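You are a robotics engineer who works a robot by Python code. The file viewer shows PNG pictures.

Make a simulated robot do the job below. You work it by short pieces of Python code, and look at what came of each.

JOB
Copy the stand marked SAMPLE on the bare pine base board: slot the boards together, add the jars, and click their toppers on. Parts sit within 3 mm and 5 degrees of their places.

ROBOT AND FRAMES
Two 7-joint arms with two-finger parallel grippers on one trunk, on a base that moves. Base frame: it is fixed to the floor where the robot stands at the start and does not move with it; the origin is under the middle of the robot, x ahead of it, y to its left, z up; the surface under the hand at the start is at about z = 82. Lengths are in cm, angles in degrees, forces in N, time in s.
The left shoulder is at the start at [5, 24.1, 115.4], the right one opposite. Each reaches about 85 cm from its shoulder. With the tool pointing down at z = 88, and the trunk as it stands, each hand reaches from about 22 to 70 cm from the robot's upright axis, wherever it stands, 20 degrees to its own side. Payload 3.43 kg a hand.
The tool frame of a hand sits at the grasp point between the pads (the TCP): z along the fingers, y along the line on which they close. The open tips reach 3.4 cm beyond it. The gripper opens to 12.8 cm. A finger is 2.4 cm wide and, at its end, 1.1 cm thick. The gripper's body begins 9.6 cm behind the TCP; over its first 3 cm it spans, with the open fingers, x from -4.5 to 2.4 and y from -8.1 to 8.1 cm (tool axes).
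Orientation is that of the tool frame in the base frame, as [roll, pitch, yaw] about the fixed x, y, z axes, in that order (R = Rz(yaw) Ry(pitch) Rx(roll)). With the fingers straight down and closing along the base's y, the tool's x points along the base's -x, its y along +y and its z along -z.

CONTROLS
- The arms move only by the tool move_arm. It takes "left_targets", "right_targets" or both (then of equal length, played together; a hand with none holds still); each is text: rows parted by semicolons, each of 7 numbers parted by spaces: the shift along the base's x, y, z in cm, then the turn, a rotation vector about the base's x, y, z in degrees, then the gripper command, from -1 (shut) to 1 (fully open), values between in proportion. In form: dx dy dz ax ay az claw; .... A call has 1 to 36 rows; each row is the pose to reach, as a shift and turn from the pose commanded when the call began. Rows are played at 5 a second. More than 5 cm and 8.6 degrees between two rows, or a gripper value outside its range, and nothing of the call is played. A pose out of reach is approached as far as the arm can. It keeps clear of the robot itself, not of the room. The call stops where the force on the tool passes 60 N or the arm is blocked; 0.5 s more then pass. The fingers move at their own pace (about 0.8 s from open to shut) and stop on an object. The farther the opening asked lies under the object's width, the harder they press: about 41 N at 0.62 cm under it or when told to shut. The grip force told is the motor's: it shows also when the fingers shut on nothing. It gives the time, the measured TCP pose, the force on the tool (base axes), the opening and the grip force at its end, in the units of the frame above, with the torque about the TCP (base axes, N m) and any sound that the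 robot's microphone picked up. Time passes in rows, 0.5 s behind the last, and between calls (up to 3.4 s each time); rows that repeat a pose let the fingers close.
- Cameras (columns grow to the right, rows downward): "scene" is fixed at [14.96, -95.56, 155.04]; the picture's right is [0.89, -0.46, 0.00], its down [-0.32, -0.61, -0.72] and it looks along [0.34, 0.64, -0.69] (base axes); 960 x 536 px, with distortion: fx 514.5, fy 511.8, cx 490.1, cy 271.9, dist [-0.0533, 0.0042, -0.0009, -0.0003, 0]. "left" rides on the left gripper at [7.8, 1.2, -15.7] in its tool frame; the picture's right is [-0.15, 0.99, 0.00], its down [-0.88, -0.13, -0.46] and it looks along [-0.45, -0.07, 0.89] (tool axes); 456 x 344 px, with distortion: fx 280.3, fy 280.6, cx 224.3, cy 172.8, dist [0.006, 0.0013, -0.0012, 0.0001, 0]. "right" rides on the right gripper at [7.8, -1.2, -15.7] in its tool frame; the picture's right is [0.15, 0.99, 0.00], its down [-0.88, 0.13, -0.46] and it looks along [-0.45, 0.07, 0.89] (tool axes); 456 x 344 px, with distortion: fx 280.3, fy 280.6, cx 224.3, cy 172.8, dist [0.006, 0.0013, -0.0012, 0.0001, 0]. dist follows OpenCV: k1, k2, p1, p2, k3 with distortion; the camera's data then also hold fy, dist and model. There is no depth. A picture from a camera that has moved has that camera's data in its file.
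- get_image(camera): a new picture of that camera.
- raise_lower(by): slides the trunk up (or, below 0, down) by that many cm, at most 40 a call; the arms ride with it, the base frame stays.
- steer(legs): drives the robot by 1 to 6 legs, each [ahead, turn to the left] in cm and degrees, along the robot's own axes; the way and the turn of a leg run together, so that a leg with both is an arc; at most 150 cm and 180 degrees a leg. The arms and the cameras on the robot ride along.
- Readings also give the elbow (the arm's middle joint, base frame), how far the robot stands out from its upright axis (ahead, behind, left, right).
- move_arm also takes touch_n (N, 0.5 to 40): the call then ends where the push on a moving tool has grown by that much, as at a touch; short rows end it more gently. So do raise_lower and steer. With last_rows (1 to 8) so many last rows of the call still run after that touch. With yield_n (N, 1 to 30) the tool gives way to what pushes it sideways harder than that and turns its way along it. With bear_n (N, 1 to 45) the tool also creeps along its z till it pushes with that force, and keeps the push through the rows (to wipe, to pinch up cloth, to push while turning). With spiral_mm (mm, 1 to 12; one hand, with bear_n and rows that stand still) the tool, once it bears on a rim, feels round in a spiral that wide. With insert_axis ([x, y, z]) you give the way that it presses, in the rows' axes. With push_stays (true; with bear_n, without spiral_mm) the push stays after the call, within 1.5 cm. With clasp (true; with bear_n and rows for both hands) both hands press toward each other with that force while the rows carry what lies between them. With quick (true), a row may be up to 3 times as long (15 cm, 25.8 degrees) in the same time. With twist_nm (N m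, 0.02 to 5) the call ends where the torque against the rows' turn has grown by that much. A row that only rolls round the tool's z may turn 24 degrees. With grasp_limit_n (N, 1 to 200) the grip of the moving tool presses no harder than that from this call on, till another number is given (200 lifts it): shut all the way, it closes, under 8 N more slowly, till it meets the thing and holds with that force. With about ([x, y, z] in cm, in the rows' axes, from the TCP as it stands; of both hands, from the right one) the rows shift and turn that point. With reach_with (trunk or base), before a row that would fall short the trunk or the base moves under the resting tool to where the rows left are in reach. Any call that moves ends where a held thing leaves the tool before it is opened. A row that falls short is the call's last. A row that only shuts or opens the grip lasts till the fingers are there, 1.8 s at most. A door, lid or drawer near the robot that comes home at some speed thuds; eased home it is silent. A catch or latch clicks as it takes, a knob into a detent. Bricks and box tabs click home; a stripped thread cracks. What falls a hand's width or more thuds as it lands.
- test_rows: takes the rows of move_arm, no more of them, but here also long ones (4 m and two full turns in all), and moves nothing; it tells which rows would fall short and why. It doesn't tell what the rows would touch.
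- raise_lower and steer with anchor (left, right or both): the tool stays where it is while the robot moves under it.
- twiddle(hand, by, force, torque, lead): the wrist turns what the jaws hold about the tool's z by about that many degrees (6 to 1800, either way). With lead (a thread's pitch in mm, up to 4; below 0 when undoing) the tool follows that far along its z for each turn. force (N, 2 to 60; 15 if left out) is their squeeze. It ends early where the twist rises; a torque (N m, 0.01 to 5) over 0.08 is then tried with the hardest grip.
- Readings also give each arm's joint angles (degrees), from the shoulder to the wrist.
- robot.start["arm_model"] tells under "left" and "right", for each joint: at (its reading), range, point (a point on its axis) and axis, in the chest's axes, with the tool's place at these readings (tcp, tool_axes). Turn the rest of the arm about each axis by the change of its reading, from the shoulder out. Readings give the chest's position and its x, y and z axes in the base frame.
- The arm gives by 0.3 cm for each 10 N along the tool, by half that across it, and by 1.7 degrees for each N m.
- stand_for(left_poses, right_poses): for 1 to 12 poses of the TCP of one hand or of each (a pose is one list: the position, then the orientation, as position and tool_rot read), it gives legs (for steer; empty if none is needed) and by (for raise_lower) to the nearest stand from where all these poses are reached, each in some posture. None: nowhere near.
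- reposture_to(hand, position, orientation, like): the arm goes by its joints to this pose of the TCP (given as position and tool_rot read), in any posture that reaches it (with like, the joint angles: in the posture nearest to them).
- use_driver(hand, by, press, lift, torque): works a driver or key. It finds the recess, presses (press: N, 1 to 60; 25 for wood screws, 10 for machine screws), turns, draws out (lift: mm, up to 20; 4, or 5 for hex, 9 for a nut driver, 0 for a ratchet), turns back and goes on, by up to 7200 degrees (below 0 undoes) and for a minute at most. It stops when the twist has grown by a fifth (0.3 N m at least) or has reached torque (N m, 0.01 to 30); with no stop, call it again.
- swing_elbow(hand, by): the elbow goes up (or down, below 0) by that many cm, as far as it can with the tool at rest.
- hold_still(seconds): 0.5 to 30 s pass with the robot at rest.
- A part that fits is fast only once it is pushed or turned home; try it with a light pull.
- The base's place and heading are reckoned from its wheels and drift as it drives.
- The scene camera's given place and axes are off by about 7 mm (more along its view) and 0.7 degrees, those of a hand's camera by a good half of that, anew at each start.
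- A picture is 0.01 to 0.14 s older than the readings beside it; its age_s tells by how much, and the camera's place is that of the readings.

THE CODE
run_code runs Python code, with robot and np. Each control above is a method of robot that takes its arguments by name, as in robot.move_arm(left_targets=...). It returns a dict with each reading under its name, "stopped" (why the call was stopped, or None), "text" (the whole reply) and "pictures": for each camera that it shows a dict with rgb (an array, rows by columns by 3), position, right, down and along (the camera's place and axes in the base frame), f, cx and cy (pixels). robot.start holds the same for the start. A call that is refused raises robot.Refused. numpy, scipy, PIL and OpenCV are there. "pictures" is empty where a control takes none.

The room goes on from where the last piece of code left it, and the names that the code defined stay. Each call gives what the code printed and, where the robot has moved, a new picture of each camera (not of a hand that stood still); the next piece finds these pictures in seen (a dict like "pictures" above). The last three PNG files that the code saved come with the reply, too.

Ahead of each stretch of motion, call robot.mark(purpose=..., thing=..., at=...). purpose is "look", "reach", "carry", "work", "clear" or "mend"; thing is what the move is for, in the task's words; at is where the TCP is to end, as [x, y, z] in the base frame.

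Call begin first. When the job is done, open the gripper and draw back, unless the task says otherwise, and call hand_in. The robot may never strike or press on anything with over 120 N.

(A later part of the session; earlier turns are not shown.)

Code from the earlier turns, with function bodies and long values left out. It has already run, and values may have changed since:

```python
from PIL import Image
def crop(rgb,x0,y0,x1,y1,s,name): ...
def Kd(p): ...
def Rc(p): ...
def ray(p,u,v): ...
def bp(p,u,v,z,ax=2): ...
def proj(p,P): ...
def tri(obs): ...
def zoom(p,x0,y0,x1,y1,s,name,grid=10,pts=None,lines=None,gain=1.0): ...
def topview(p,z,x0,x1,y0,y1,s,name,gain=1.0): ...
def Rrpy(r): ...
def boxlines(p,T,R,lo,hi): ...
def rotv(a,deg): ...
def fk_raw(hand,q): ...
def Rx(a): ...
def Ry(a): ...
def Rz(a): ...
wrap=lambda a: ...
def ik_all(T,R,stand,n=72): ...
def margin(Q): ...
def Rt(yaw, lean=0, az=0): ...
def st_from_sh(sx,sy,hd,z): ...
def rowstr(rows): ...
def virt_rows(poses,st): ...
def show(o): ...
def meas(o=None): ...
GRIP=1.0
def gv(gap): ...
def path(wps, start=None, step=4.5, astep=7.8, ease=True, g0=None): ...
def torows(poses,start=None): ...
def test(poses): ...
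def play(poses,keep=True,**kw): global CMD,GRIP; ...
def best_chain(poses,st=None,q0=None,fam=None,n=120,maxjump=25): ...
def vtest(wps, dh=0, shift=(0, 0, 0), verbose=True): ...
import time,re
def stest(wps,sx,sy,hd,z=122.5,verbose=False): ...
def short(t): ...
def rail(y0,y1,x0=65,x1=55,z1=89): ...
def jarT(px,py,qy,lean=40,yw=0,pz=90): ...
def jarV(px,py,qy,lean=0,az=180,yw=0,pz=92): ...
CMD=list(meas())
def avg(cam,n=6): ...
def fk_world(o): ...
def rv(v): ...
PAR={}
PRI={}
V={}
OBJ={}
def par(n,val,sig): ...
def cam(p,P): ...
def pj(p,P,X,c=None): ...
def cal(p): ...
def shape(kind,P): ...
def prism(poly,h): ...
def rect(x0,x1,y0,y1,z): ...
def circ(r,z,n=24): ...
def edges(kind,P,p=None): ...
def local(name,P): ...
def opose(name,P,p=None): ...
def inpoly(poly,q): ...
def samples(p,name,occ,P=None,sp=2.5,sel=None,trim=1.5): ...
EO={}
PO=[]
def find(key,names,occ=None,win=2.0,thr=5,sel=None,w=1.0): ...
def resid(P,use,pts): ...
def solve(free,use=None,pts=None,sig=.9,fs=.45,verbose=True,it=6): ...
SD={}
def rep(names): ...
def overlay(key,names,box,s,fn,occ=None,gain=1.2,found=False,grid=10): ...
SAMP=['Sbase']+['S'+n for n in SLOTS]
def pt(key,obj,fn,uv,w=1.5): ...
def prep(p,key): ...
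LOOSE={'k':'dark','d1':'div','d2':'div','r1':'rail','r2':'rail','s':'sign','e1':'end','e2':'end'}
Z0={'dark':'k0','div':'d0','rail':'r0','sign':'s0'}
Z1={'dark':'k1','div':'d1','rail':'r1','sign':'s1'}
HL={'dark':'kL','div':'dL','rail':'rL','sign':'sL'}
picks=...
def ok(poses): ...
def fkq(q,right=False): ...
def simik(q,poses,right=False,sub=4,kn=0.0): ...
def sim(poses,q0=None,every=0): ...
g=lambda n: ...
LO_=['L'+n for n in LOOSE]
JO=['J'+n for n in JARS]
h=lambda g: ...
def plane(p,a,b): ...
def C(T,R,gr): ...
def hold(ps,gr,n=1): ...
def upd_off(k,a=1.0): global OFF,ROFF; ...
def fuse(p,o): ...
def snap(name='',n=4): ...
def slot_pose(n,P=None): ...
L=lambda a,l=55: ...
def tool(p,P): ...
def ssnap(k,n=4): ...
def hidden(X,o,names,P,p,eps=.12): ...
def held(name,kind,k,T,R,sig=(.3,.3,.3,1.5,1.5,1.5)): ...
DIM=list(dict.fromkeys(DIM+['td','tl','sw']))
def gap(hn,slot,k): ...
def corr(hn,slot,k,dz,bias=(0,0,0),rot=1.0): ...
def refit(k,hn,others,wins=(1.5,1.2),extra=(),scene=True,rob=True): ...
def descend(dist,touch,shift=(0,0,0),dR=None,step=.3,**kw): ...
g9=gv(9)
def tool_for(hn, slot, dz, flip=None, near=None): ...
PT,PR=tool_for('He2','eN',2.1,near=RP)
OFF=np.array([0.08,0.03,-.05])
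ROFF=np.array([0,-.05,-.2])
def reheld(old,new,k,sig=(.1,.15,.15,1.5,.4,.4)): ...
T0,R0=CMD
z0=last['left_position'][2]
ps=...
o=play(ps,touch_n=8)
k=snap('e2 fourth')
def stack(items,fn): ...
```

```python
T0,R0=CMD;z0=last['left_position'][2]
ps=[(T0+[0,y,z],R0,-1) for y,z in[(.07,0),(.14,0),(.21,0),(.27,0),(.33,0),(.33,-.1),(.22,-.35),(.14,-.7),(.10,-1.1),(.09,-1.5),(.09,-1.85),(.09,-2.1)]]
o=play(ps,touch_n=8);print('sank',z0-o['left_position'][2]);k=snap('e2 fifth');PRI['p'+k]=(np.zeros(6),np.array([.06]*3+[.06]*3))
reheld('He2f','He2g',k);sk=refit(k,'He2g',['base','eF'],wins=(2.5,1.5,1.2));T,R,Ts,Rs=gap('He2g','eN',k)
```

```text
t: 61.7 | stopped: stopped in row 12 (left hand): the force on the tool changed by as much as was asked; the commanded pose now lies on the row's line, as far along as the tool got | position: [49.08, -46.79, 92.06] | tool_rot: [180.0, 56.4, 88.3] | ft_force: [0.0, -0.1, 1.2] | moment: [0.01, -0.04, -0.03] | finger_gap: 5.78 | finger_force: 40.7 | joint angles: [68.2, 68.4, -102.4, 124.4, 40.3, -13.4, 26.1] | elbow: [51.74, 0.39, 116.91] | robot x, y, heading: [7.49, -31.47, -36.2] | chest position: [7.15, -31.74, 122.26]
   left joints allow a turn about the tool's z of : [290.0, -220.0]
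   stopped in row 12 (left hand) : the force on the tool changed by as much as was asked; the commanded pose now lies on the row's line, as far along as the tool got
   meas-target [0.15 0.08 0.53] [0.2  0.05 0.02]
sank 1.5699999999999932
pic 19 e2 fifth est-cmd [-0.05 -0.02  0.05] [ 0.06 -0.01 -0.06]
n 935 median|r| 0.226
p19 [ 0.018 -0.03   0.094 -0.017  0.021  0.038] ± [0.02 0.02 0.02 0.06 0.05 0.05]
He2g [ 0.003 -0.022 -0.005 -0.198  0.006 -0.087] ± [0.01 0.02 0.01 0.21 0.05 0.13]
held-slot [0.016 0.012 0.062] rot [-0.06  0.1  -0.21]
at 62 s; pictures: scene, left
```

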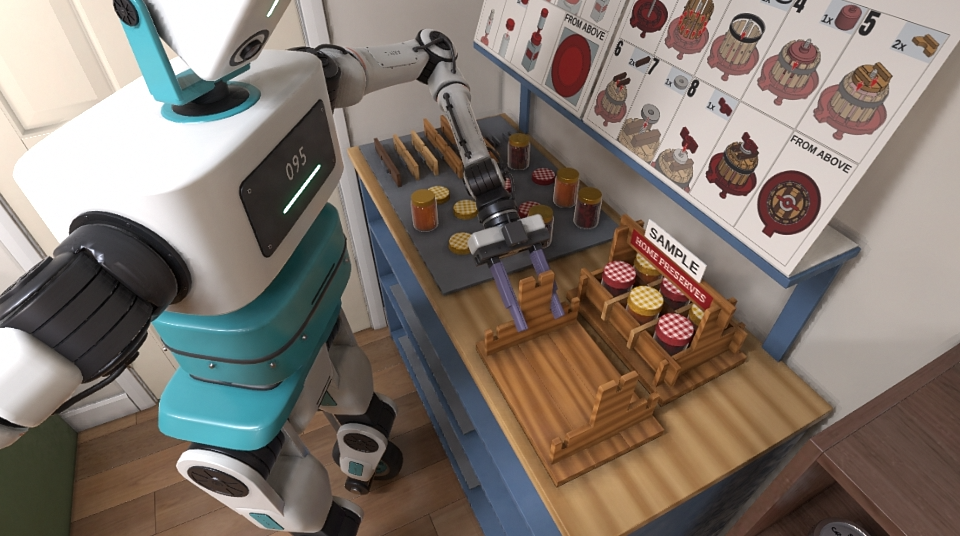

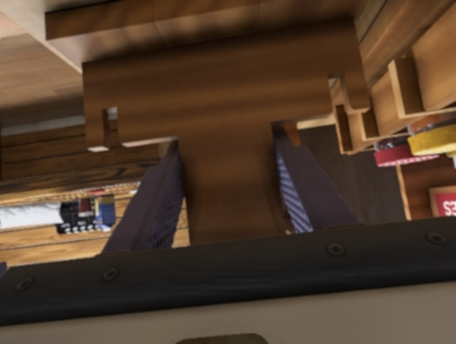

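```python
OBJ['eN']=dict(kind='end',mode='w',pose='base',slot='eN',adj='AeN');par('AeN',np.zeros(6),[.05,.03,.02,1.5,.05,.4])
T0,R0=CMD;g3=gv(3.2)
ps=[(T0,R0,gv(7.5))]+path([(T0-6*R0[:,2],R0,g9)],g0=gv(8),step=4,ease=False)
robot.mark(purpose='clear',thing='second end board',at=ps[-1][0].tolist());o=play(ps)
RV=Rt(-91.4)
w=[([55,-30,101],L(-91,32),gv(7)),([59,-8,101],L(-91,10),gv(5)),([60.2,14,99.5],RV,g3),([60.2,19.6,97.5],RV,g3)]
ps=path(w)
cyc=path(w+[([60.2,19.6,88.5],RV,g3),([60.2,19.6,97],RV,g3),([59,-10,100],RV,1),([57,-35,100],RV,1),([56.1,-58,96],RV,1),([56.1,-58,90],RV,1)]);sim(cyc)
if ok(ps):
    robot.mark(purpose='reach',thing='first side rail',at=[60.2,19.6,88.5])
    o=play(ps);k=snap('r1 pre');sk=ssnap(k);zoom(V[k],60,0,400,260,4,'a.png',grid=20)
```

```text
t: 63.3 | stopped: None | position: [49.19, -41.74, 95.48] | tool_rot: [180.0, 56.4, 88.3] | ft_force: [-0.1, 0.6, -0.2] | moment: [0.0, 0.0, 0.01] | finger_gap: 9.02 | finger_force: 0.1 | joint angles: [88.9, 80.2, -120.7, 131.4, 66.4, -10.5, 1.2] | elbow: [49.06, 5.14, 121.32] | robot x, y, heading: [7.49, -31.48, -36.2] | chest position: [7.17, -31.75, 122.26]
   left joints allow a turn about the tool's z of : [210.0, -180.0]
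   meas-target [-0.04  0.05  0.1 ] [0. 0. 0.]
SIM n 39 err 0.0 margins [60. 25. 24. 12. 63. 16. 76.] end [ 84.  14. -97.  66.  88. -80.  -3.] elbow xmax 57.0 zmin 118.0 maxstep 16.0
TEST 16 every row is in reach
t: 67.1 | stopped: None | position: [60.16, 19.69, 97.47] | tool_rot: [-179.9, -0.1, 88.9] | ft_force: [-0.3, 0.1, -0.2] | moment: [-0.01, 0.01, 0.01] | finger_gap: 3.25 | finger_force: 0.1 | joint angles: [102.7, 120.9, -95.4, 80.1, 82.6, -94.3, -95.8] | elbow: [30.47, 15.38, 119.4] | robot x, y, heading: [7.49, -31.47, -36.2] | chest position: [7.2, -31.72, 122.39]
   left joints allow a turn about the tool's z of : [70.0, -270.0]
   meas-target [-0.04  0.09 -0.03] [0.1 0.1 0.3]
pic 20 r1 pre est-cmd [ 0.04  0.1  -0.02] [0.04 0.   0.24]
at 67 s; pictures: scene, left, a.png
```

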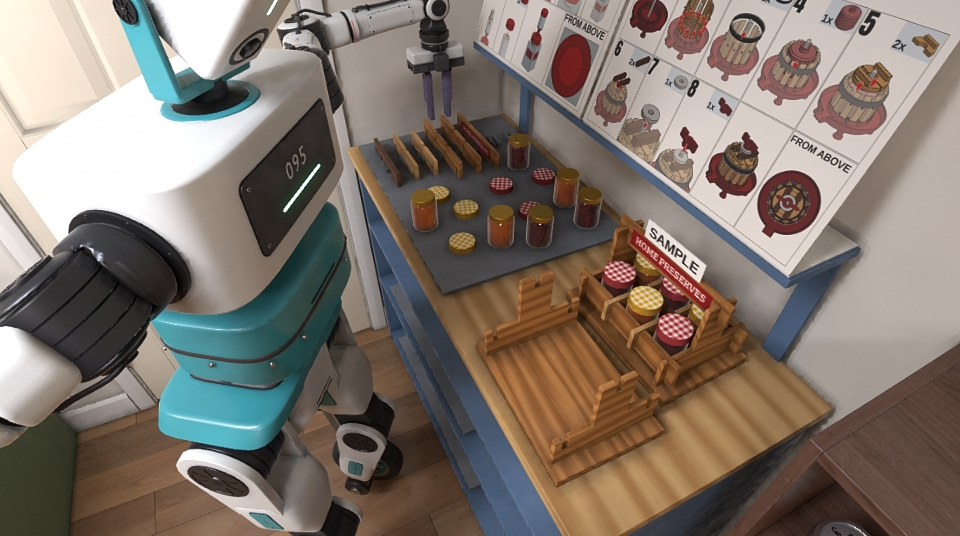

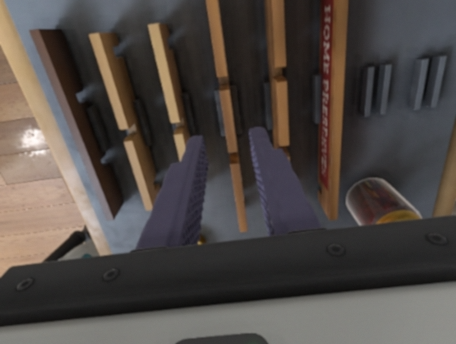

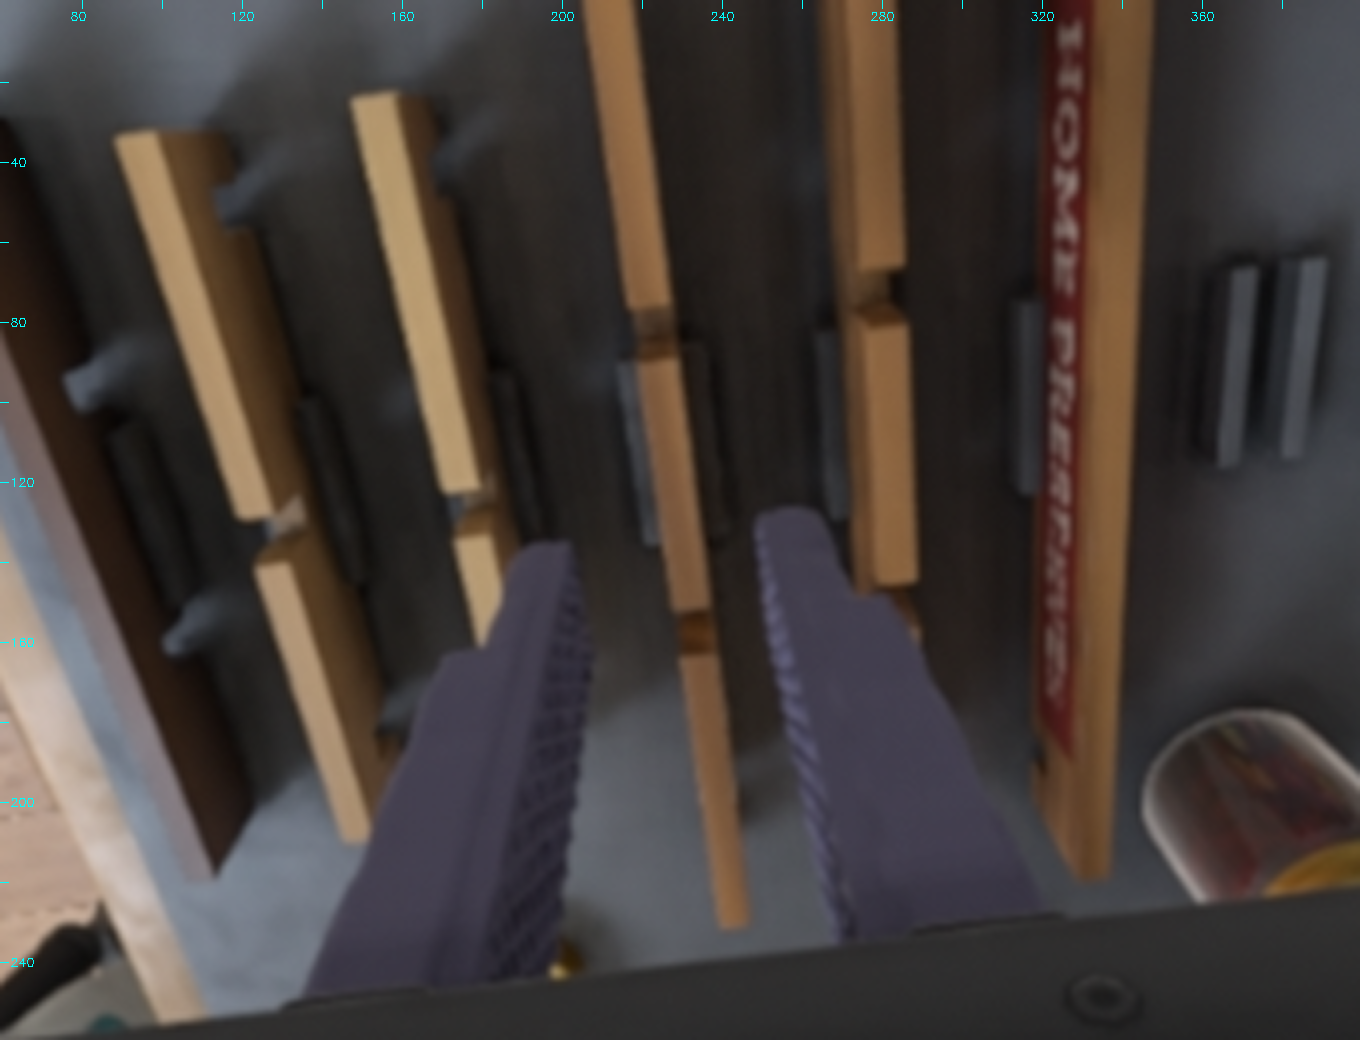

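```python
PO.clear();REM=['Lk','Ld1','Ld2','Lr1','Lr2','Ls']
for ob,fn,uv in [('Lr1',lambda g:[g('c'),0,g('r1')],(222.5,82.7)),('Lr1',lambda g:[-g('c'),0,g('r1')],(233,157.5)),('Lr1',lambda g:[-g('rL'),0,g('r1')],(243,231.5)),('Lr2',lambda g:[g('c'),0,g('r1')],(279.7,73)),('Lr2',lambda g:[-g('c')+.6,0,g('r1')],(283,145.5)),
  ('Ld2',lambda g:[g('dL'),0,g('d1')],(153.5,23.3)),('Ld2',lambda g:[0,0,g('d1')],(176,128)),('Ld1',lambda g:[g('dL'),0,g('d1')],(93.5,32.7)),('Ld1',lambda g:[0,0,g('d1')],(125,135)),('Ld1',lambda g:[-g('dL'),0,g('d1')],(148.5,210)),('Lk',lambda g:[-g('kL'),0,g('k1')],(110,219)),('Lk',lambda g:[g('kL'),0,g('k1')],(35,30)),('Ls',lambda g:[-g('sL'),0,g('s1')],(333,219.5)),
  ('Ld1',lambda g:[g('b'),-g('t')/2,g('rs')],(115,52)),('Lk',lambda g:[g('c'),-g('t')/2,g('ds')],(77.5,97.5))]: pt('20',ob,fn,uv,3 if 'Ld1'!=ob or uv!=(115,52) else 1)
for n in REM: PRI[n]=(PRI[n][0]+[-.5,-1,.5,0,0,0],np.array([1,1.5,1,.05,.3,1.5]))
for u in [u for u in EO if u[0]=='sc1' and u[1] in REM[:-1]]: EO.pop(u)
for n,(a,b,c) in picks.items():
    kd=LOOSE[n]
    pt('sc1','L'+n,lambda g,kd=kd:[-g(HL[kd]),0,g(Z0[kd])],a,1);pt('sc1','L'+n,lambda g,kd=kd:[-g(HL[kd]),0,g(Z1[kd])],b,1);pt('sc1','L'+n,lambda g,kd=kd:[g(HL[kd]),0,g(Z1[kd])],c,1)
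par('rs',4.1,.5);par('ds',4.3,.5);DIM=list(dict.fromkeys(DIM+['rs','ds']))
solve(REM+['kL','k0','rs','ds'],use=[u for u in EO if u[1]=='Ls'],fs=0);PO.clear();rep(REM)
BUILT=['base','eF','eN']
for win in(2,1.2):
    find('20',REM,occ=REM+JO,win=win,thr=4);find('sc1',REM,occ=LO_+JO,win=min(win,1.5));find('s20',BUILT,win=win);find('20',['fing'],win=1.2,thr=8)
    solve(REM+['p20','kL','k0','d0','rs','ds','AeF','AeN'],use=[u for u in EO if u[1] in REM or u[0] in('20','s20')],it=4)
rep(REM+['p20','kL','k0','d0','rs','ds','AeF','AeN'])
overlay('20',REM+['fing'],(20,0,360,250),4,'a.png',gain=1.5)
```

```text
n 662 median|r| 0.151
Lk [45.096 20.213 80.505 -0.006  0.1   88.306] ± [0.08 0.03 0.11 0.05 0.3  0.13]
Ld1 [50.139 20.055 81.052  0.001  0.007 88.086] ± [0.04 0.02 0.06 0.05 0.3  0.14]
Ld2 [55.235 19.906 81.046  0.001  0.005 87.829] ± [0.04 0.02 0.09 0.05 0.3  0.23]
Lr1 [60.311 19.718 81.476 -0.001  0.018 88.368] ± [0.04 0.03 0.07 0.05 0.3  0.15]
Lr2 [65.333 19.68  81.64  -0.003 -0.011 88.313] ± [0.04 0.03 0.1  0.05 0.3  0.29]
Ls [70.439 19.458 71.61   0.045 -0.17  88.692] ± [0.07 0.03 0.02 0.05 0.24 0.07]
n 2683 median|r| 0.179
n 2466 median|r| 0.145
Lk [44.967 20.21  80.502 -0.002 -0.053 88.469] ± [0.06 0.06 0.09 0.05 0.29 0.11]
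Ld1 [50.075 20.07  80.96  -0.001 -0.006 88.497] ± [0.04 0.05 0.07 0.05 0.28 0.1 ]
Ld2 [55.159 19.941 80.976 -0.001  0.041 88.421] ± [0.04 0.06 0.08 0.05 0.26 0.16]
Lr1 [60.272 19.759 81.576  0.002  0.03  88.446] ± [0.03 0.07 0.1  0.05 0.16 0.08]
Lr2 [65.397 19.699 81.547 -0.001 -0.292 88.463] ± [0.04 0.06 0.1  0.05 0.21 0.13]
Ls [70.4   19.403 71.642  0.008 -0.191 88.628] ± [0.06 0.04 0.02 0.05 0.23 0.07]
p20 [-0.069  0.002 -0.039  0.01   0.03  -0.015] ± [0.03 0.05 0.04 0.06 0.06 0.05]
AeF [-0.024  0.058  0.008 -0.443  0.004 -0.145] ± [0.03 0.02 0.02 0.15 0.05 0.19]
AeN [ 0.016  0.015  0.006 -0.372  0.005  0.   ] ± [0.03 0.03 0.02 0.23 0.05 0.23]
kL=9.936±0.04 k0=1.943±0.09 d0=1.980±0.09 rs=3.961±0.17 ds=4.167±0.09
at 67 s; pictures: a.png
```

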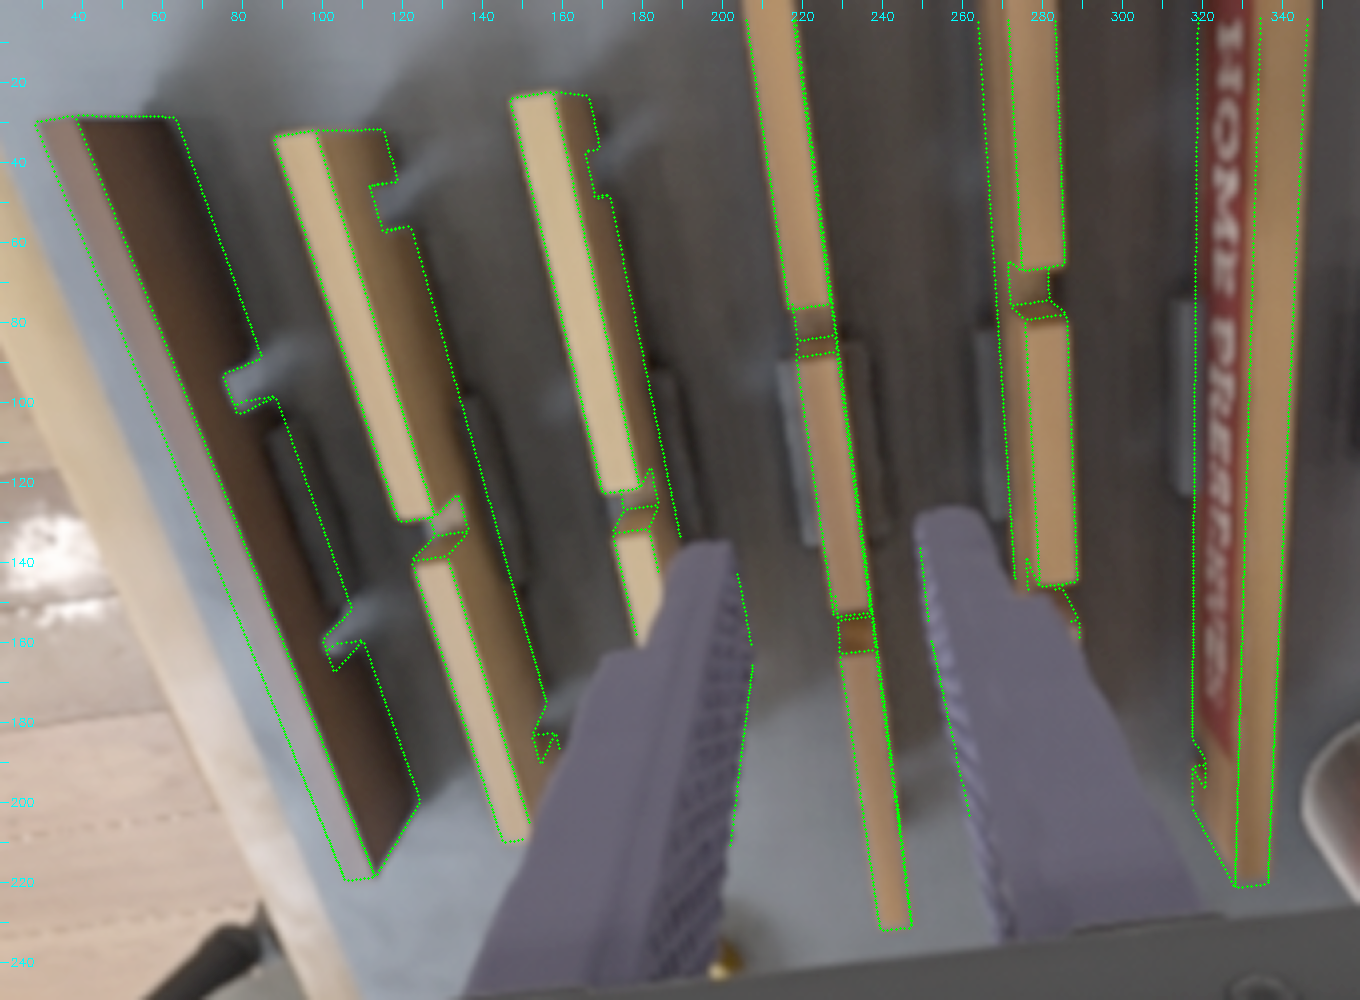

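```python
def grab_board(name,hn,k,ztop,dy=0,above=.7,R=None):
    e=PAR[name];Rg=Rt(e[5]-180) if R is None else R;G=e[:3]+Rz(e[5])@np.array([dy,0,ztop+above]);upd_off(k,.7);print('OFF',OFF,ROFF)
    ps=path([C(G+[0,0,4.5],Rg,GRIP),C(G,Rg,GRIP)],step=3);ps+=hold(ps[-1],-1)
    if not ok(ps): return
    o=play(ps);k2=snap(name+' gripped');held(hn,OBJ[name]['kind'],k2,*opose(name,PAR),sig=(.1,.15,.1,.5,.3,.5))
    oth=[n for n in REM if n!=name]
    for win in(3,1.2):
        find(k2,[hn]+oth,occ=[hn]+oth+JO,win=win,thr=4);solve([hn,'p'+k2],use=[u for u in EO if u[0]==k2],it=4,verbose=win<2)
    rep([hn,'p'+k2]);overlay(k2,[hn]+oth,(60,0,400,260),4,'a.png',gain=1.5);return k2
k=grab_board('Lr1','Hr1','20',PAR['r1'][0])
```

```text
OFF [ 0.001  0.081 -0.055] [0.035 0.009 0.1  ]
TEST 6 every row is in reach
t: 69.6 | stopped: None | position: [60.23, 19.43, 88.42] | tool_rot: [179.9, -0.1, 88.4] | ft_force: [1.2, -0.4, 0.0] | moment: [0.02, -0.16, 0.03] | finger_gap: 0.77 | finger_force: 41.3 | joint angles: [106.4, 120.4, -112.7, 77.2, 83.7, -79.9, -96.5] | elbow: [30.86, 14.9, 117.41] | robot x, y, heading: [7.49, -31.47, -36.2] | chest position: [7.18, -31.68, 122.27]
   left joints allow a turn about the tool's z of : [70.0, -270.0]
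   meas-target [-0.04 -0.25 -0.03] [ 0.13 -0.09  0.05]
pic 21 Lr1 gripped est-cmd [-0.01 -0.18  0.06] [ 0.09 -0.07  0.04]
n 1182 median|r| 0.133
Hr1 [-0.021  0.115  0.027  0.962 -0.048  0.154] ± [0.04 0.02 0.08 0.19 0.28 0.11]
p21 [-0.067  0.083 -0.107  0.04  -0.003 -0.018] ± [0.   0.01 0.01 0.05 0.04 0.03]
at 70 s; pictures: scene, left, a.png
```

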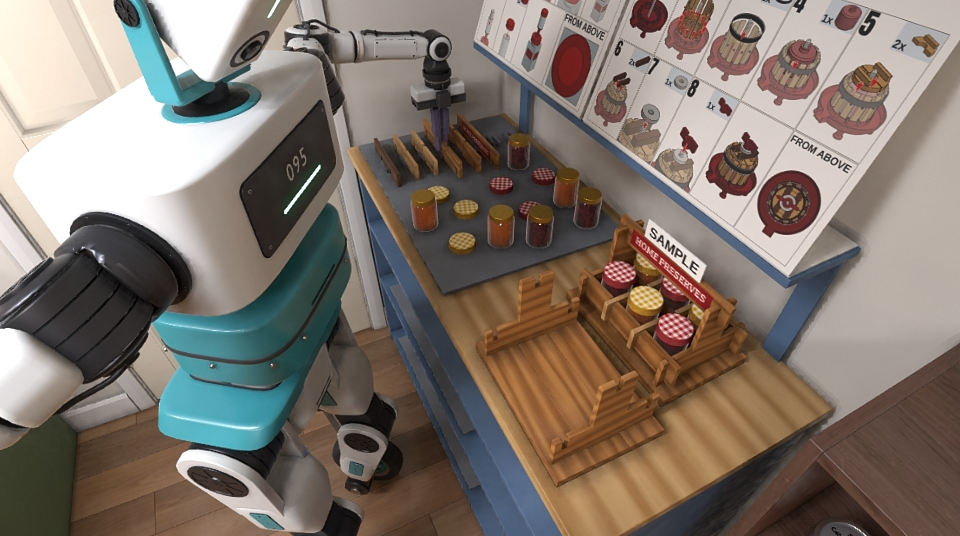

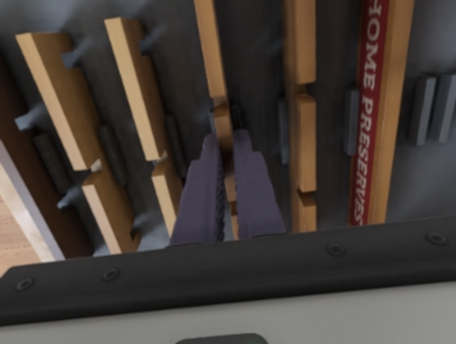

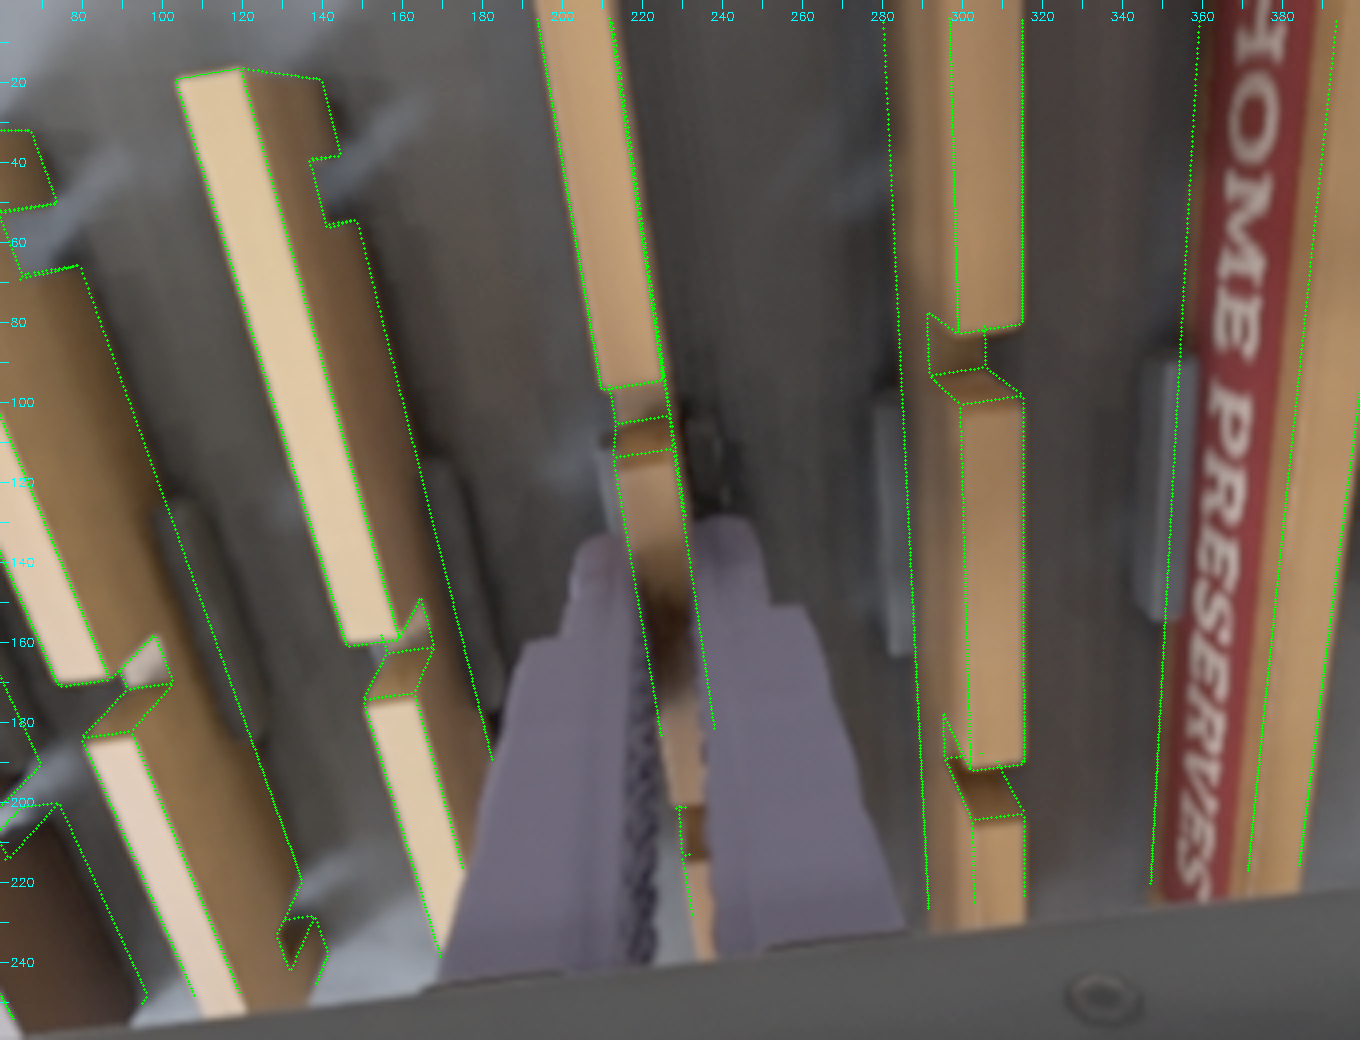

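```python
def square(hn,name,k):
    # the pads square the board to the tool; keep only its place and turn within its own plane
    T,R=opose(name,PAR);Tt,Rt_=tool(V[k],PAR);t=Rt_.T@(T-Tt);r=Rt_.T@R
    w=np.array([0,np.sign(r[1,1]),0.]);u=r[:,0]*[1,0,1];u/=np.linalg.norm(u);r=np.c_[u,w,np.cross(u,w)];t[1]=0
    par(hn,np.zeros(6),[.1,.03,.1,.2,.3,.15]);OBJ[hn].update(T0=t,R0=r)
    for win in(2,1.2):
        find(k,[hn],win=win,thr=4);solve([hn],use=[(k,hn)],it=3,verbose=False)
    rep([hn])
square('Hr1','Lr1',k);REM.remove('Lr1')
PT,PR=tool_for('Hr1','rB',5.25,near=RV);print(PT)
OFF=np.array([0.08,0.03,-.1]);ROFF=np.array([0,-.05,-.15])
T0,R0=CMD
ps=path([(T0+[0,0,2.0],R0,-1)],step=1.2,ease=False)
ps+=path([(T0+[0,0,7],R0,-1),([59.5,10,99],R0,-1),([58.5,-15,99.5],R0,-1),([56.5,-42,99.5],PR,-1),(PT+[0,1,2.2],PR,-1),C(PT,PR,-1)],start=ps[-1][:2])
sim(ps)
def hover_fit(hn,slot,name,extra=(),wins=(3,2,1.2)):
    k=snap(name);PRI['p'+k]=(np.zeros(6),np.array([.06]*3+[.06]*3));sk=refit(k,hn,BUILT,wins=wins,extra=extra);gap(hn,slot,k)
    overlay(k,[hn]+BUILT,(60,0,400,260),3,'a.png',gain=1.3);overlay(sk,[hn]+BUILT,(465,260,690,500),5,'b.png');return k
if ok(ps):
    robot.mark(purpose='carry',thing='first side rail',at=(PT-[0,0,5.25]).tolist())
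    o=play(ps);k=hover_fit('Hr1','rB','r1 hover',extra=['AeF','AeN'])
```

```text
Hr1 [ 0.062  0.011  0.025 -0.029  0.019  0.077] ± [0.04 0.02 0.09 0.15 0.28 0.09]
[ 56.092 -58.276  95.716]
SIM n 23 err 0.0 margins [64. 25. 36. 22. 70. 19. 75.] end [ 91.  14. -97.  68.  93. -84.  -2.] elbow xmax 57.0 zmin 118.0 maxstep 11.0
TEST 23 every row is in reach
t: 75.1 | stopped: None | position: [55.86, -58.27, 95.78] | tool_rot: [-179.9, -0.4, 88.9] | ft_force: [-0.6, -0.1, 0.7] | moment: [0.0, -0.01, -0.02] | finger_gap: 0.77 | finger_force: 41.1 | joint angles: [92.0, 14.0, -99.1, 67.5, 95.2, -83.1, -2.0] | elbow: [53.58, -28.78, 123.16] | robot x, y, heading: [7.49, -31.47, -36.2] | chest position: [7.17, -31.68, 122.3]
   left joints allow a turn about the tool's z of : [170.0, -170.0]
   meas-target [-0.15  0.04 -0.04] [0.28 0.02 0.11]
pic 22 r1 hover est-cmd [-0.21  0.05  0.01] [0.2  0.01 0.11]
n 1209 median|r| 0.19
p22 [ 0.052 -0.146 -0.016 -0.023 -0.017  0.038] ± [0.02 0.02 0.03 0.05 0.06 0.05]
Hr1 [ 0.016  0.008 -0.088 -0.198 -0.002  0.047] ± [0.03 0.01 0.04 0.12 0.18 0.06]
AeF [-0.008  0.051  0.007 -0.478  0.002 -0.091] ± [0.02 0.02 0.02 0.14 0.05 0.17]
AeN [ 0.033  0.045  0.004 -0.169 -0.    -0.385] ± [0.02 0.02 0.02 0.16 0.05 0.17]
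held-slot [-0.243 -0.152  5.23 ] rot [ 0.19 -0.13  0.26]
at 75 s; pictures: scene, left, a.png, b.png
```

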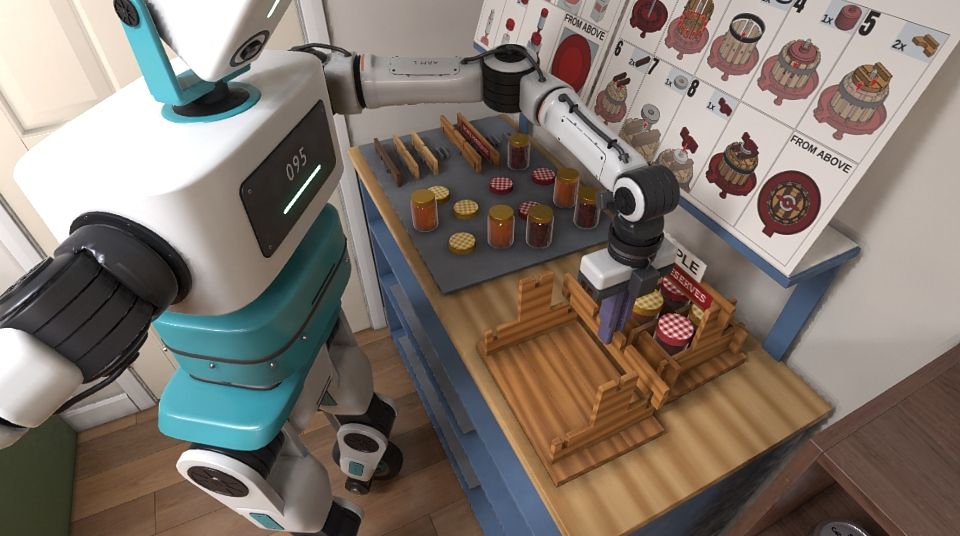

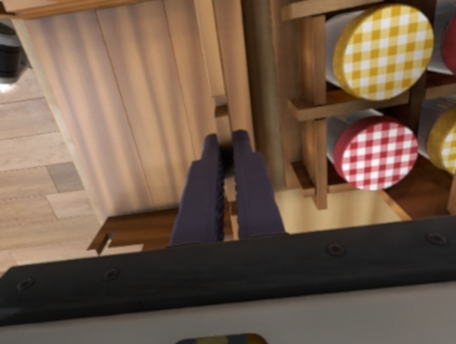

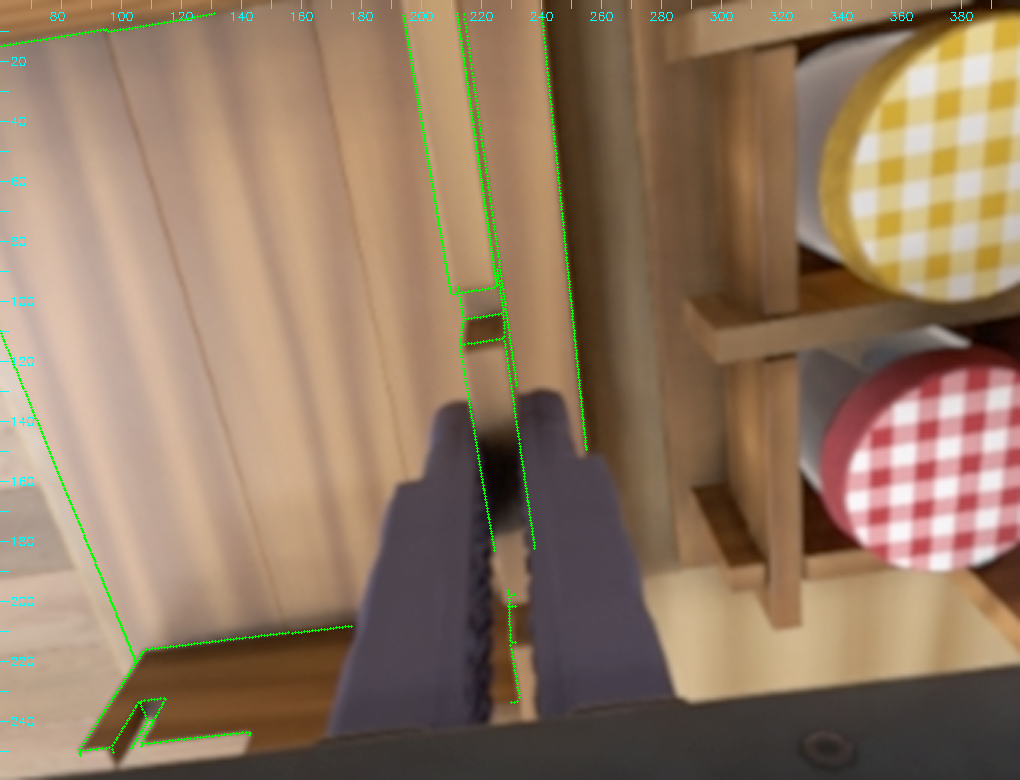

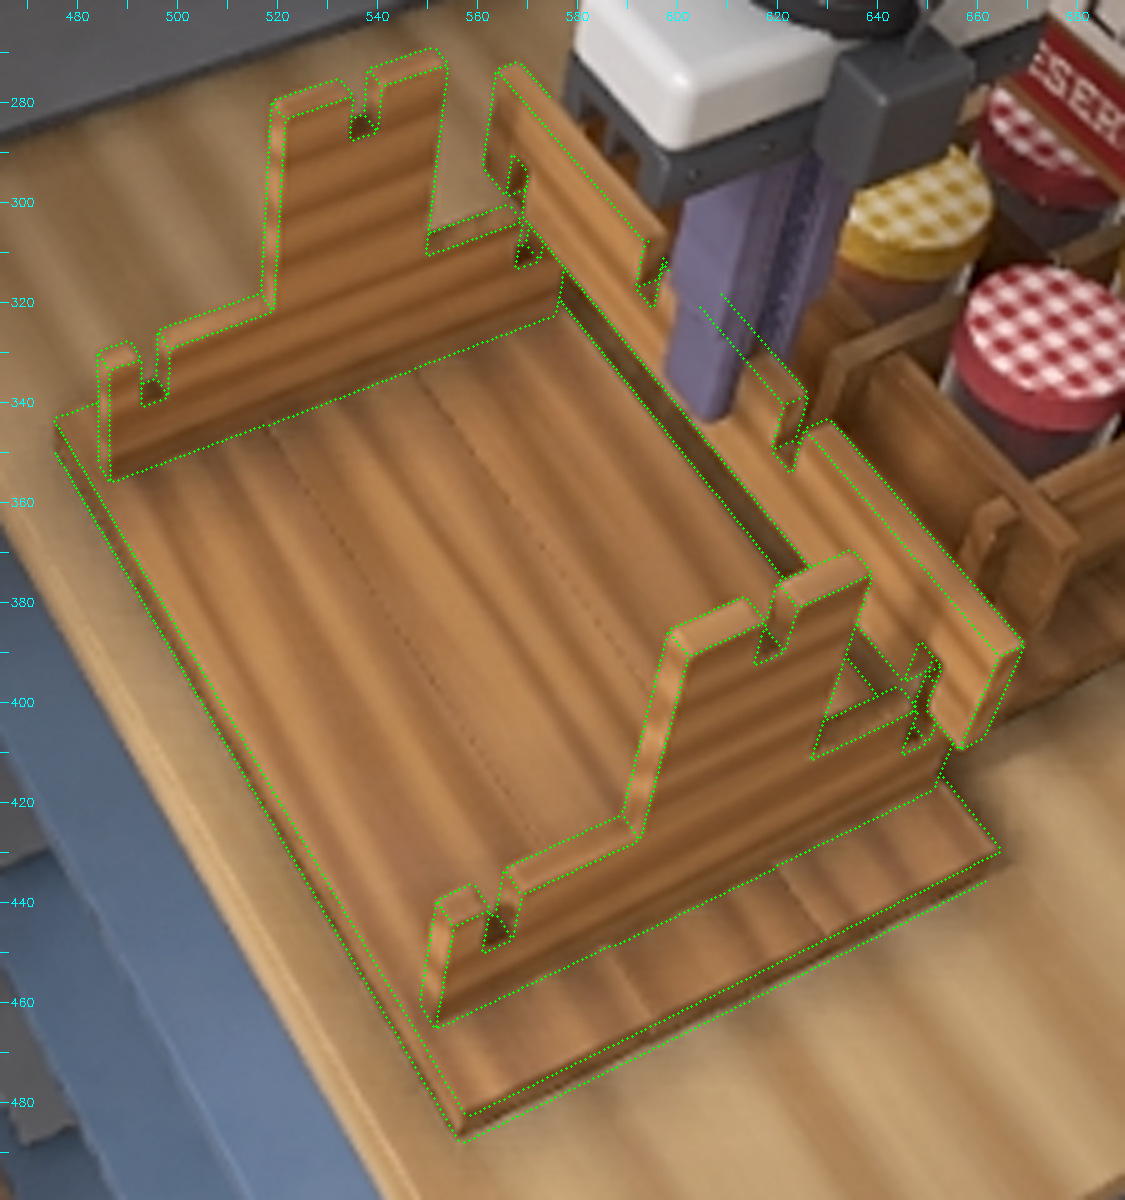

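```python
def gsolve(keys=None,extra=(),it=3):
    use=[u for u in EO if keys is None or u[0].lstrip('s') in keys or u[0] in('sc1','sc2')]
    ks=sorted({u[0] if V[u[0]]['hand'] else V[u[0]].get('twin') for u in use}-{None})
    ob=set()
    for u in use:
        o=OBJ[u[1]]
        for f in('pose','adj'):
            if o.get(f): ob.add(o[f])
    free=list(dict.fromkeys(['he','sc','fw']+['p'+k for k in ks]+sorted(ob)+DIM+list(extra)))
    # sparse finite differences: each block of edges depends on few parameters
    sz=[len(PAR[n]) for n in free];ix=dict(zip(free,np.r_[0,np.cumsum(sz)][:-1]));N=sum(sz)
    m=np.concatenate([PRI[n][0] for n in free]);sg=np.concatenate([PRI[n][1] for n in free])
    class Spy(dict):
        def __getitem__(s,k): s.seen.add(k);return dict.__getitem__(s,k)
    Js={}
    for i in range(it):
        H=np.diag(1/sg**2);x=np.concatenate([PAR[n] for n in free]);b=(x-m)/sg**2;rr=[]
        for u in use:
            P=Spy(PAR);P.seen=set();r=resid(P,[u],[])
            if u not in Js:
                cols=[];J=[]
                for n in [n for n in P.seen if n in ix]:
                    for j in range(len(PAR[n])):
                        Q=dict(PAR);Q[n]=PAR[n].copy();Q[n][j]+=1e-4;J.append((resid(Q,[u],[])-r)/1e-4);cols.append(ix[n]+j)
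                Js[u]=(np.array(J).T,np.array(cols))
            J,c=Js[u];w=1/(1+(r/.45)**2)/.81;H[np.ix_(c,c)]+=J.T@(J*w[:,None]);b[c]+=J.T@(w*r);rr.append(r)
        x=x-np.linalg.solve(H,b);sd=np.sqrt(np.diag(np.linalg.inv(H)))
        for n,s in zip(free,sz): PAR[n]=x[ix[n]:ix[n]+s].copy();SD[n]=sd[ix[n]:ix[n]+s]
    print('global',N,'params',len(np.concatenate(rr)),'points, median',np.median(np.abs(np.concatenate(rr))).round(3));return free
t0=time.time();find('22',SAMP,occ=SAMP+['Hr1'],win=2.5)
fr=gsolve(it=5)
find('22',SAMP,occ=SAMP+['Hr1'],win=1.2);find('22',['Hr1']+BUILT,win=1.2);find('s22',['Hr1']+BUILT,win=1.2);fr=gsolve(it=5);print(time.time()-t0)
rep(['he','sc','base','fw','AeF','AeN','Hr1','p20','p21','p22','p12']+REM+DIM);gap('Hr1','rB','22')
overlay('22',['Hr1']+BUILT+SAMP,(200,0,456,240),4,'a.png')
```

```text
global 290 params 20107 points, median 0.149
global 290 params 20074 points, median 0.148
7.4039177894592285
he [-0.179 -0.309 -0.181 -0.05   0.33   0.068] ± [0.04 0.01 0.04 0.04 0.05 0.03]
sc [ 0.86   0.    -0.697  0.517 -0.448  0.668] ± [0.08 0.06 0.11 0.05 0.05 0.03]
base [ 48.726 -57.876  83.723  -0.001  -0.001  -1.383] ± [0.02 0.03 0.04 0.01 0.01 0.04]
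fw [1.017 3.311 0.038] ± [0.04 0.06 0.01]
AeF [ 0.049  0.078 -0.008 -0.037  0.003  0.046] ± [0.01 0.01 0.02 0.08 0.05 0.06]
AeN [ 0.047  0.048  0.01  -0.158  0.002 -0.209] ± [0.02 0.02 0.02 0.15 0.05 0.15]
Hr1 [-0.026  0.002  0.002 -0.176 -0.015  0.047] ± [0.04 0.01 0.05 0.12 0.18 0.07]
p20 [-0.023 -0.046  0.01  -0.004  0.022 -0.007] ± [0.03 0.04 0.04 0.06 0.05 0.05]
p21 [-0.021  0.044 -0.057  0.003 -0.    -0.004] ± [0.03 0.04 0.03 0.05 0.05 0.05]
p22 [ 0.009 -0.109 -0.042 -0.019  0.036  0.072] ± [0.02 0.03 0.03 0.05 0.05 0.04]
p12 [-0.032  0.014  0.01   0.011  0.018  0.005] ± [0.02 0.02 0.02 0.06 0.05 0.05]
Lk [45.024 20.116 80.55  -0.    -0.157 88.489] ± [0.05 0.05 0.07 0.05 0.27 0.1 ]
Ld1 [50.104 19.968 80.965 -0.006  0.015 88.501] ± [0.04 0.05 0.06 0.05 0.24 0.08]
Ld2 [55.199 19.84  80.967 -0.002  0.021 88.476] ± [0.04 0.05 0.07 0.05 0.21 0.09]
Lr2 [65.441 19.58  81.602  0.002 -0.277 88.437] ± [0.04 0.05 0.08 0.05 0.17 0.08]
Ls [70.396 19.359 71.711  0.004 -0.019 88.6  ] ± [0.07 0.06 0.08 0.05 0.21 0.09]
t=0.910±0.00 BL=13.971±0.02 BW=9.507±0.01 BH=1.797±0.01 a=10.943±0.01 ml=2.970±0.02 mw=0.461±0.01 eL=8.953±0.01 eh=5.943±0.01 pw=2.913±0.00 ph=14.943±0.03 b=7.279±0.01 rL=12.974±0.03 r0=1.346±0.03 r1=6.073±0.02 c=3.643±0.01 dL=8.956±0.02 d0=1.949±0.05 d1=6.088±0.03 sL=12.966±0.04 s0=11.619±0.02 s1=15.814±0.03 jx=3.632±0.01 jy=7.288±0.01 tz=8.375±0.02 tr=2.794±0.01 es=3.439±0.01 ps=12.970±0.04 kL=9.930±0.03 k0=1.994±0.06 td=1.531±0.01 tl=2.912±0.01 sw=0.508±0.00 rs=3.906±0.05 ds=4.148±0.04 
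held-slot [-0.206 -0.138  5.238] rot [ 0.21 -0.05  0.4 ]
at 75 s; pictures: a.png
```

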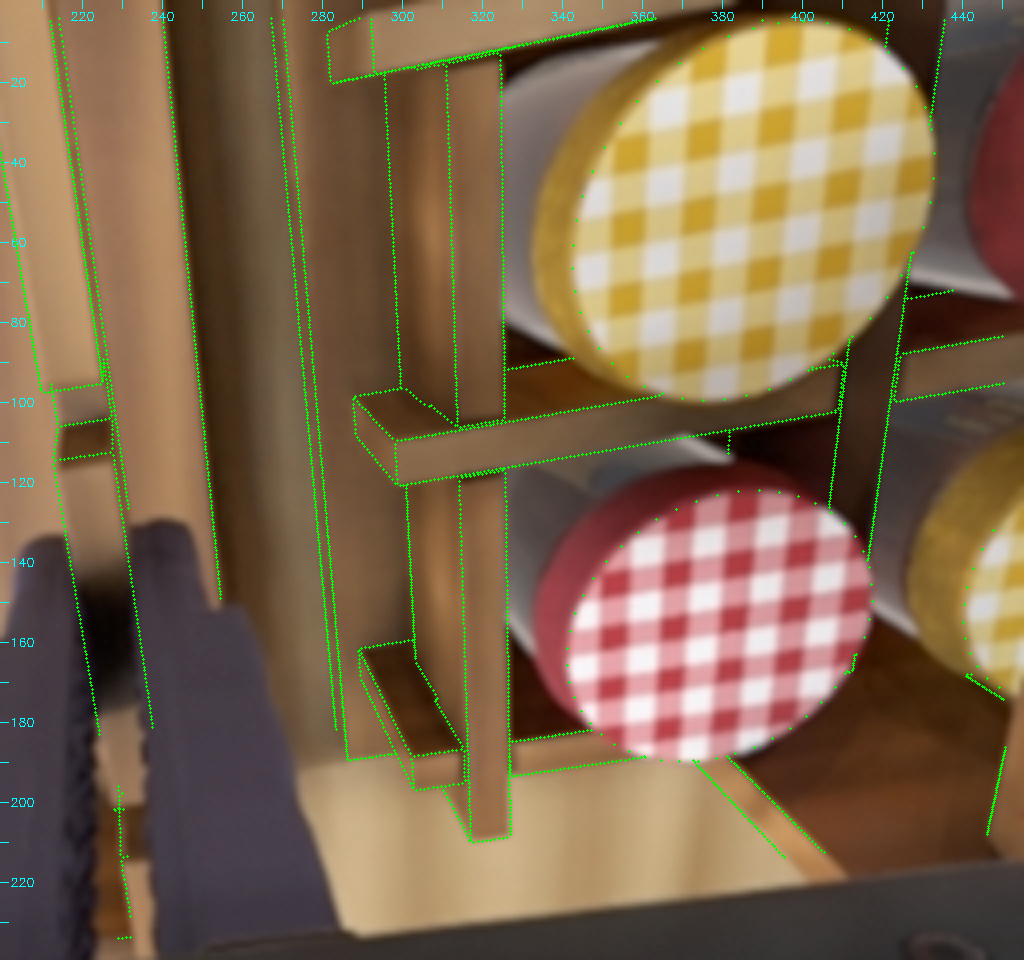

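```python
def insert(hn,slot,k,dz0,bias=(0,0,0),touch=6,over=.55,step=.45,slow=None):
    Tc,Rc_,_=corr(hn,slot,k,dz0,bias=bias);z0=last['left_position'][2]
    n=int(np.ceil((dz0+over)/step));ps=[(Tc,Rc_,GRIP)]+[(Tc-[0,0,(dz0+over)*(i+1)/n],Rc_,GRIP) for i in range(n)]
    o=play(ps,touch_n=touch);print('   sank',round(z0-o['left_position'][2],2));return o
def check(old,new,slot,name,sig=(.1,.03,.1,.2,1.0,.2),pics=True):
    k=snap(name);PRI['p'+k]=(np.zeros(6),np.array([.06]*3+[.06]*3));reheld(old,new,k,sig=sig);sk=refit(k,new,BUILT,wins=(2.5,1.5,1.2));gap(new,slot,k)
    if pics: overlay(sk,[new]+BUILT,(465,260,690,500),5,'b.png')
    return k
robot.mark(purpose='work',thing='first side rail: into the back slots',at=(PT-[0,0,5.25]).tolist())
o=insert('Hr1','rB','22',5.0,bias=(.048,.065,0));k=check('Hr1','Hr1b','rB','r1 in')
```

```text
held-slot [-0.206 -0.138  5.238] rot [ 0.21 -0.05  0.4 ]
t: 78.7 | stopped: stopped in row 14 (left hand): the force on the tool changed by as much as was asked; the commanded pose now lies on the row's line, as far along as the tool got | position: [56.13, -58.04, 90.27] | tool_rot: [-179.7, 0.0, 88.5] | ft_force: [-1.0, 0.3, 0.8] | moment: [0.04, 0.0, 0.03] | finger_gap: 0.77 | finger_force: 41.1 | joint angles: [86.5, 13.8, -101.0, 65.5, 92.2, -77.8, -3.6] | elbow: [53.36, -28.81, 120.37] | robot x, y, heading: [7.49, -31.47, -36.2] | chest position: [7.12, -31.69, 122.58]
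   left joints allow a turn about the tool's z of : [160.0, -170.0]
   stopped in row 14 (left hand) : the force on the tool changed by as much as was asked; the commanded pose now lies on the row's line, as far along as the tool got
   meas-target [-0.14  0.04  0.24] [0.1  0.17 0.11]
   sank 5.51
pic 23 r1 in est-cmd [-0.04  0.02  0.15] [-0.04  0.03 -0.03]
n 894 median|r| 0.172
p23 [ 0.058 -0.065  0.048 -0.004  0.001  0.018] ± [0.01 0.02 0.02 0.06 0.06 0.05]
Hr1b [-0.003  0.     0.026 -0.045 -0.368 -0.006] ± [0.04 0.02 0.04 0.16 0.29 0.08]
held-slot [ 0.108  0.105 -0.051] rot [ 0.24  0.1  -0.09]
at 79 s; pictures: scene, left, b.png
```

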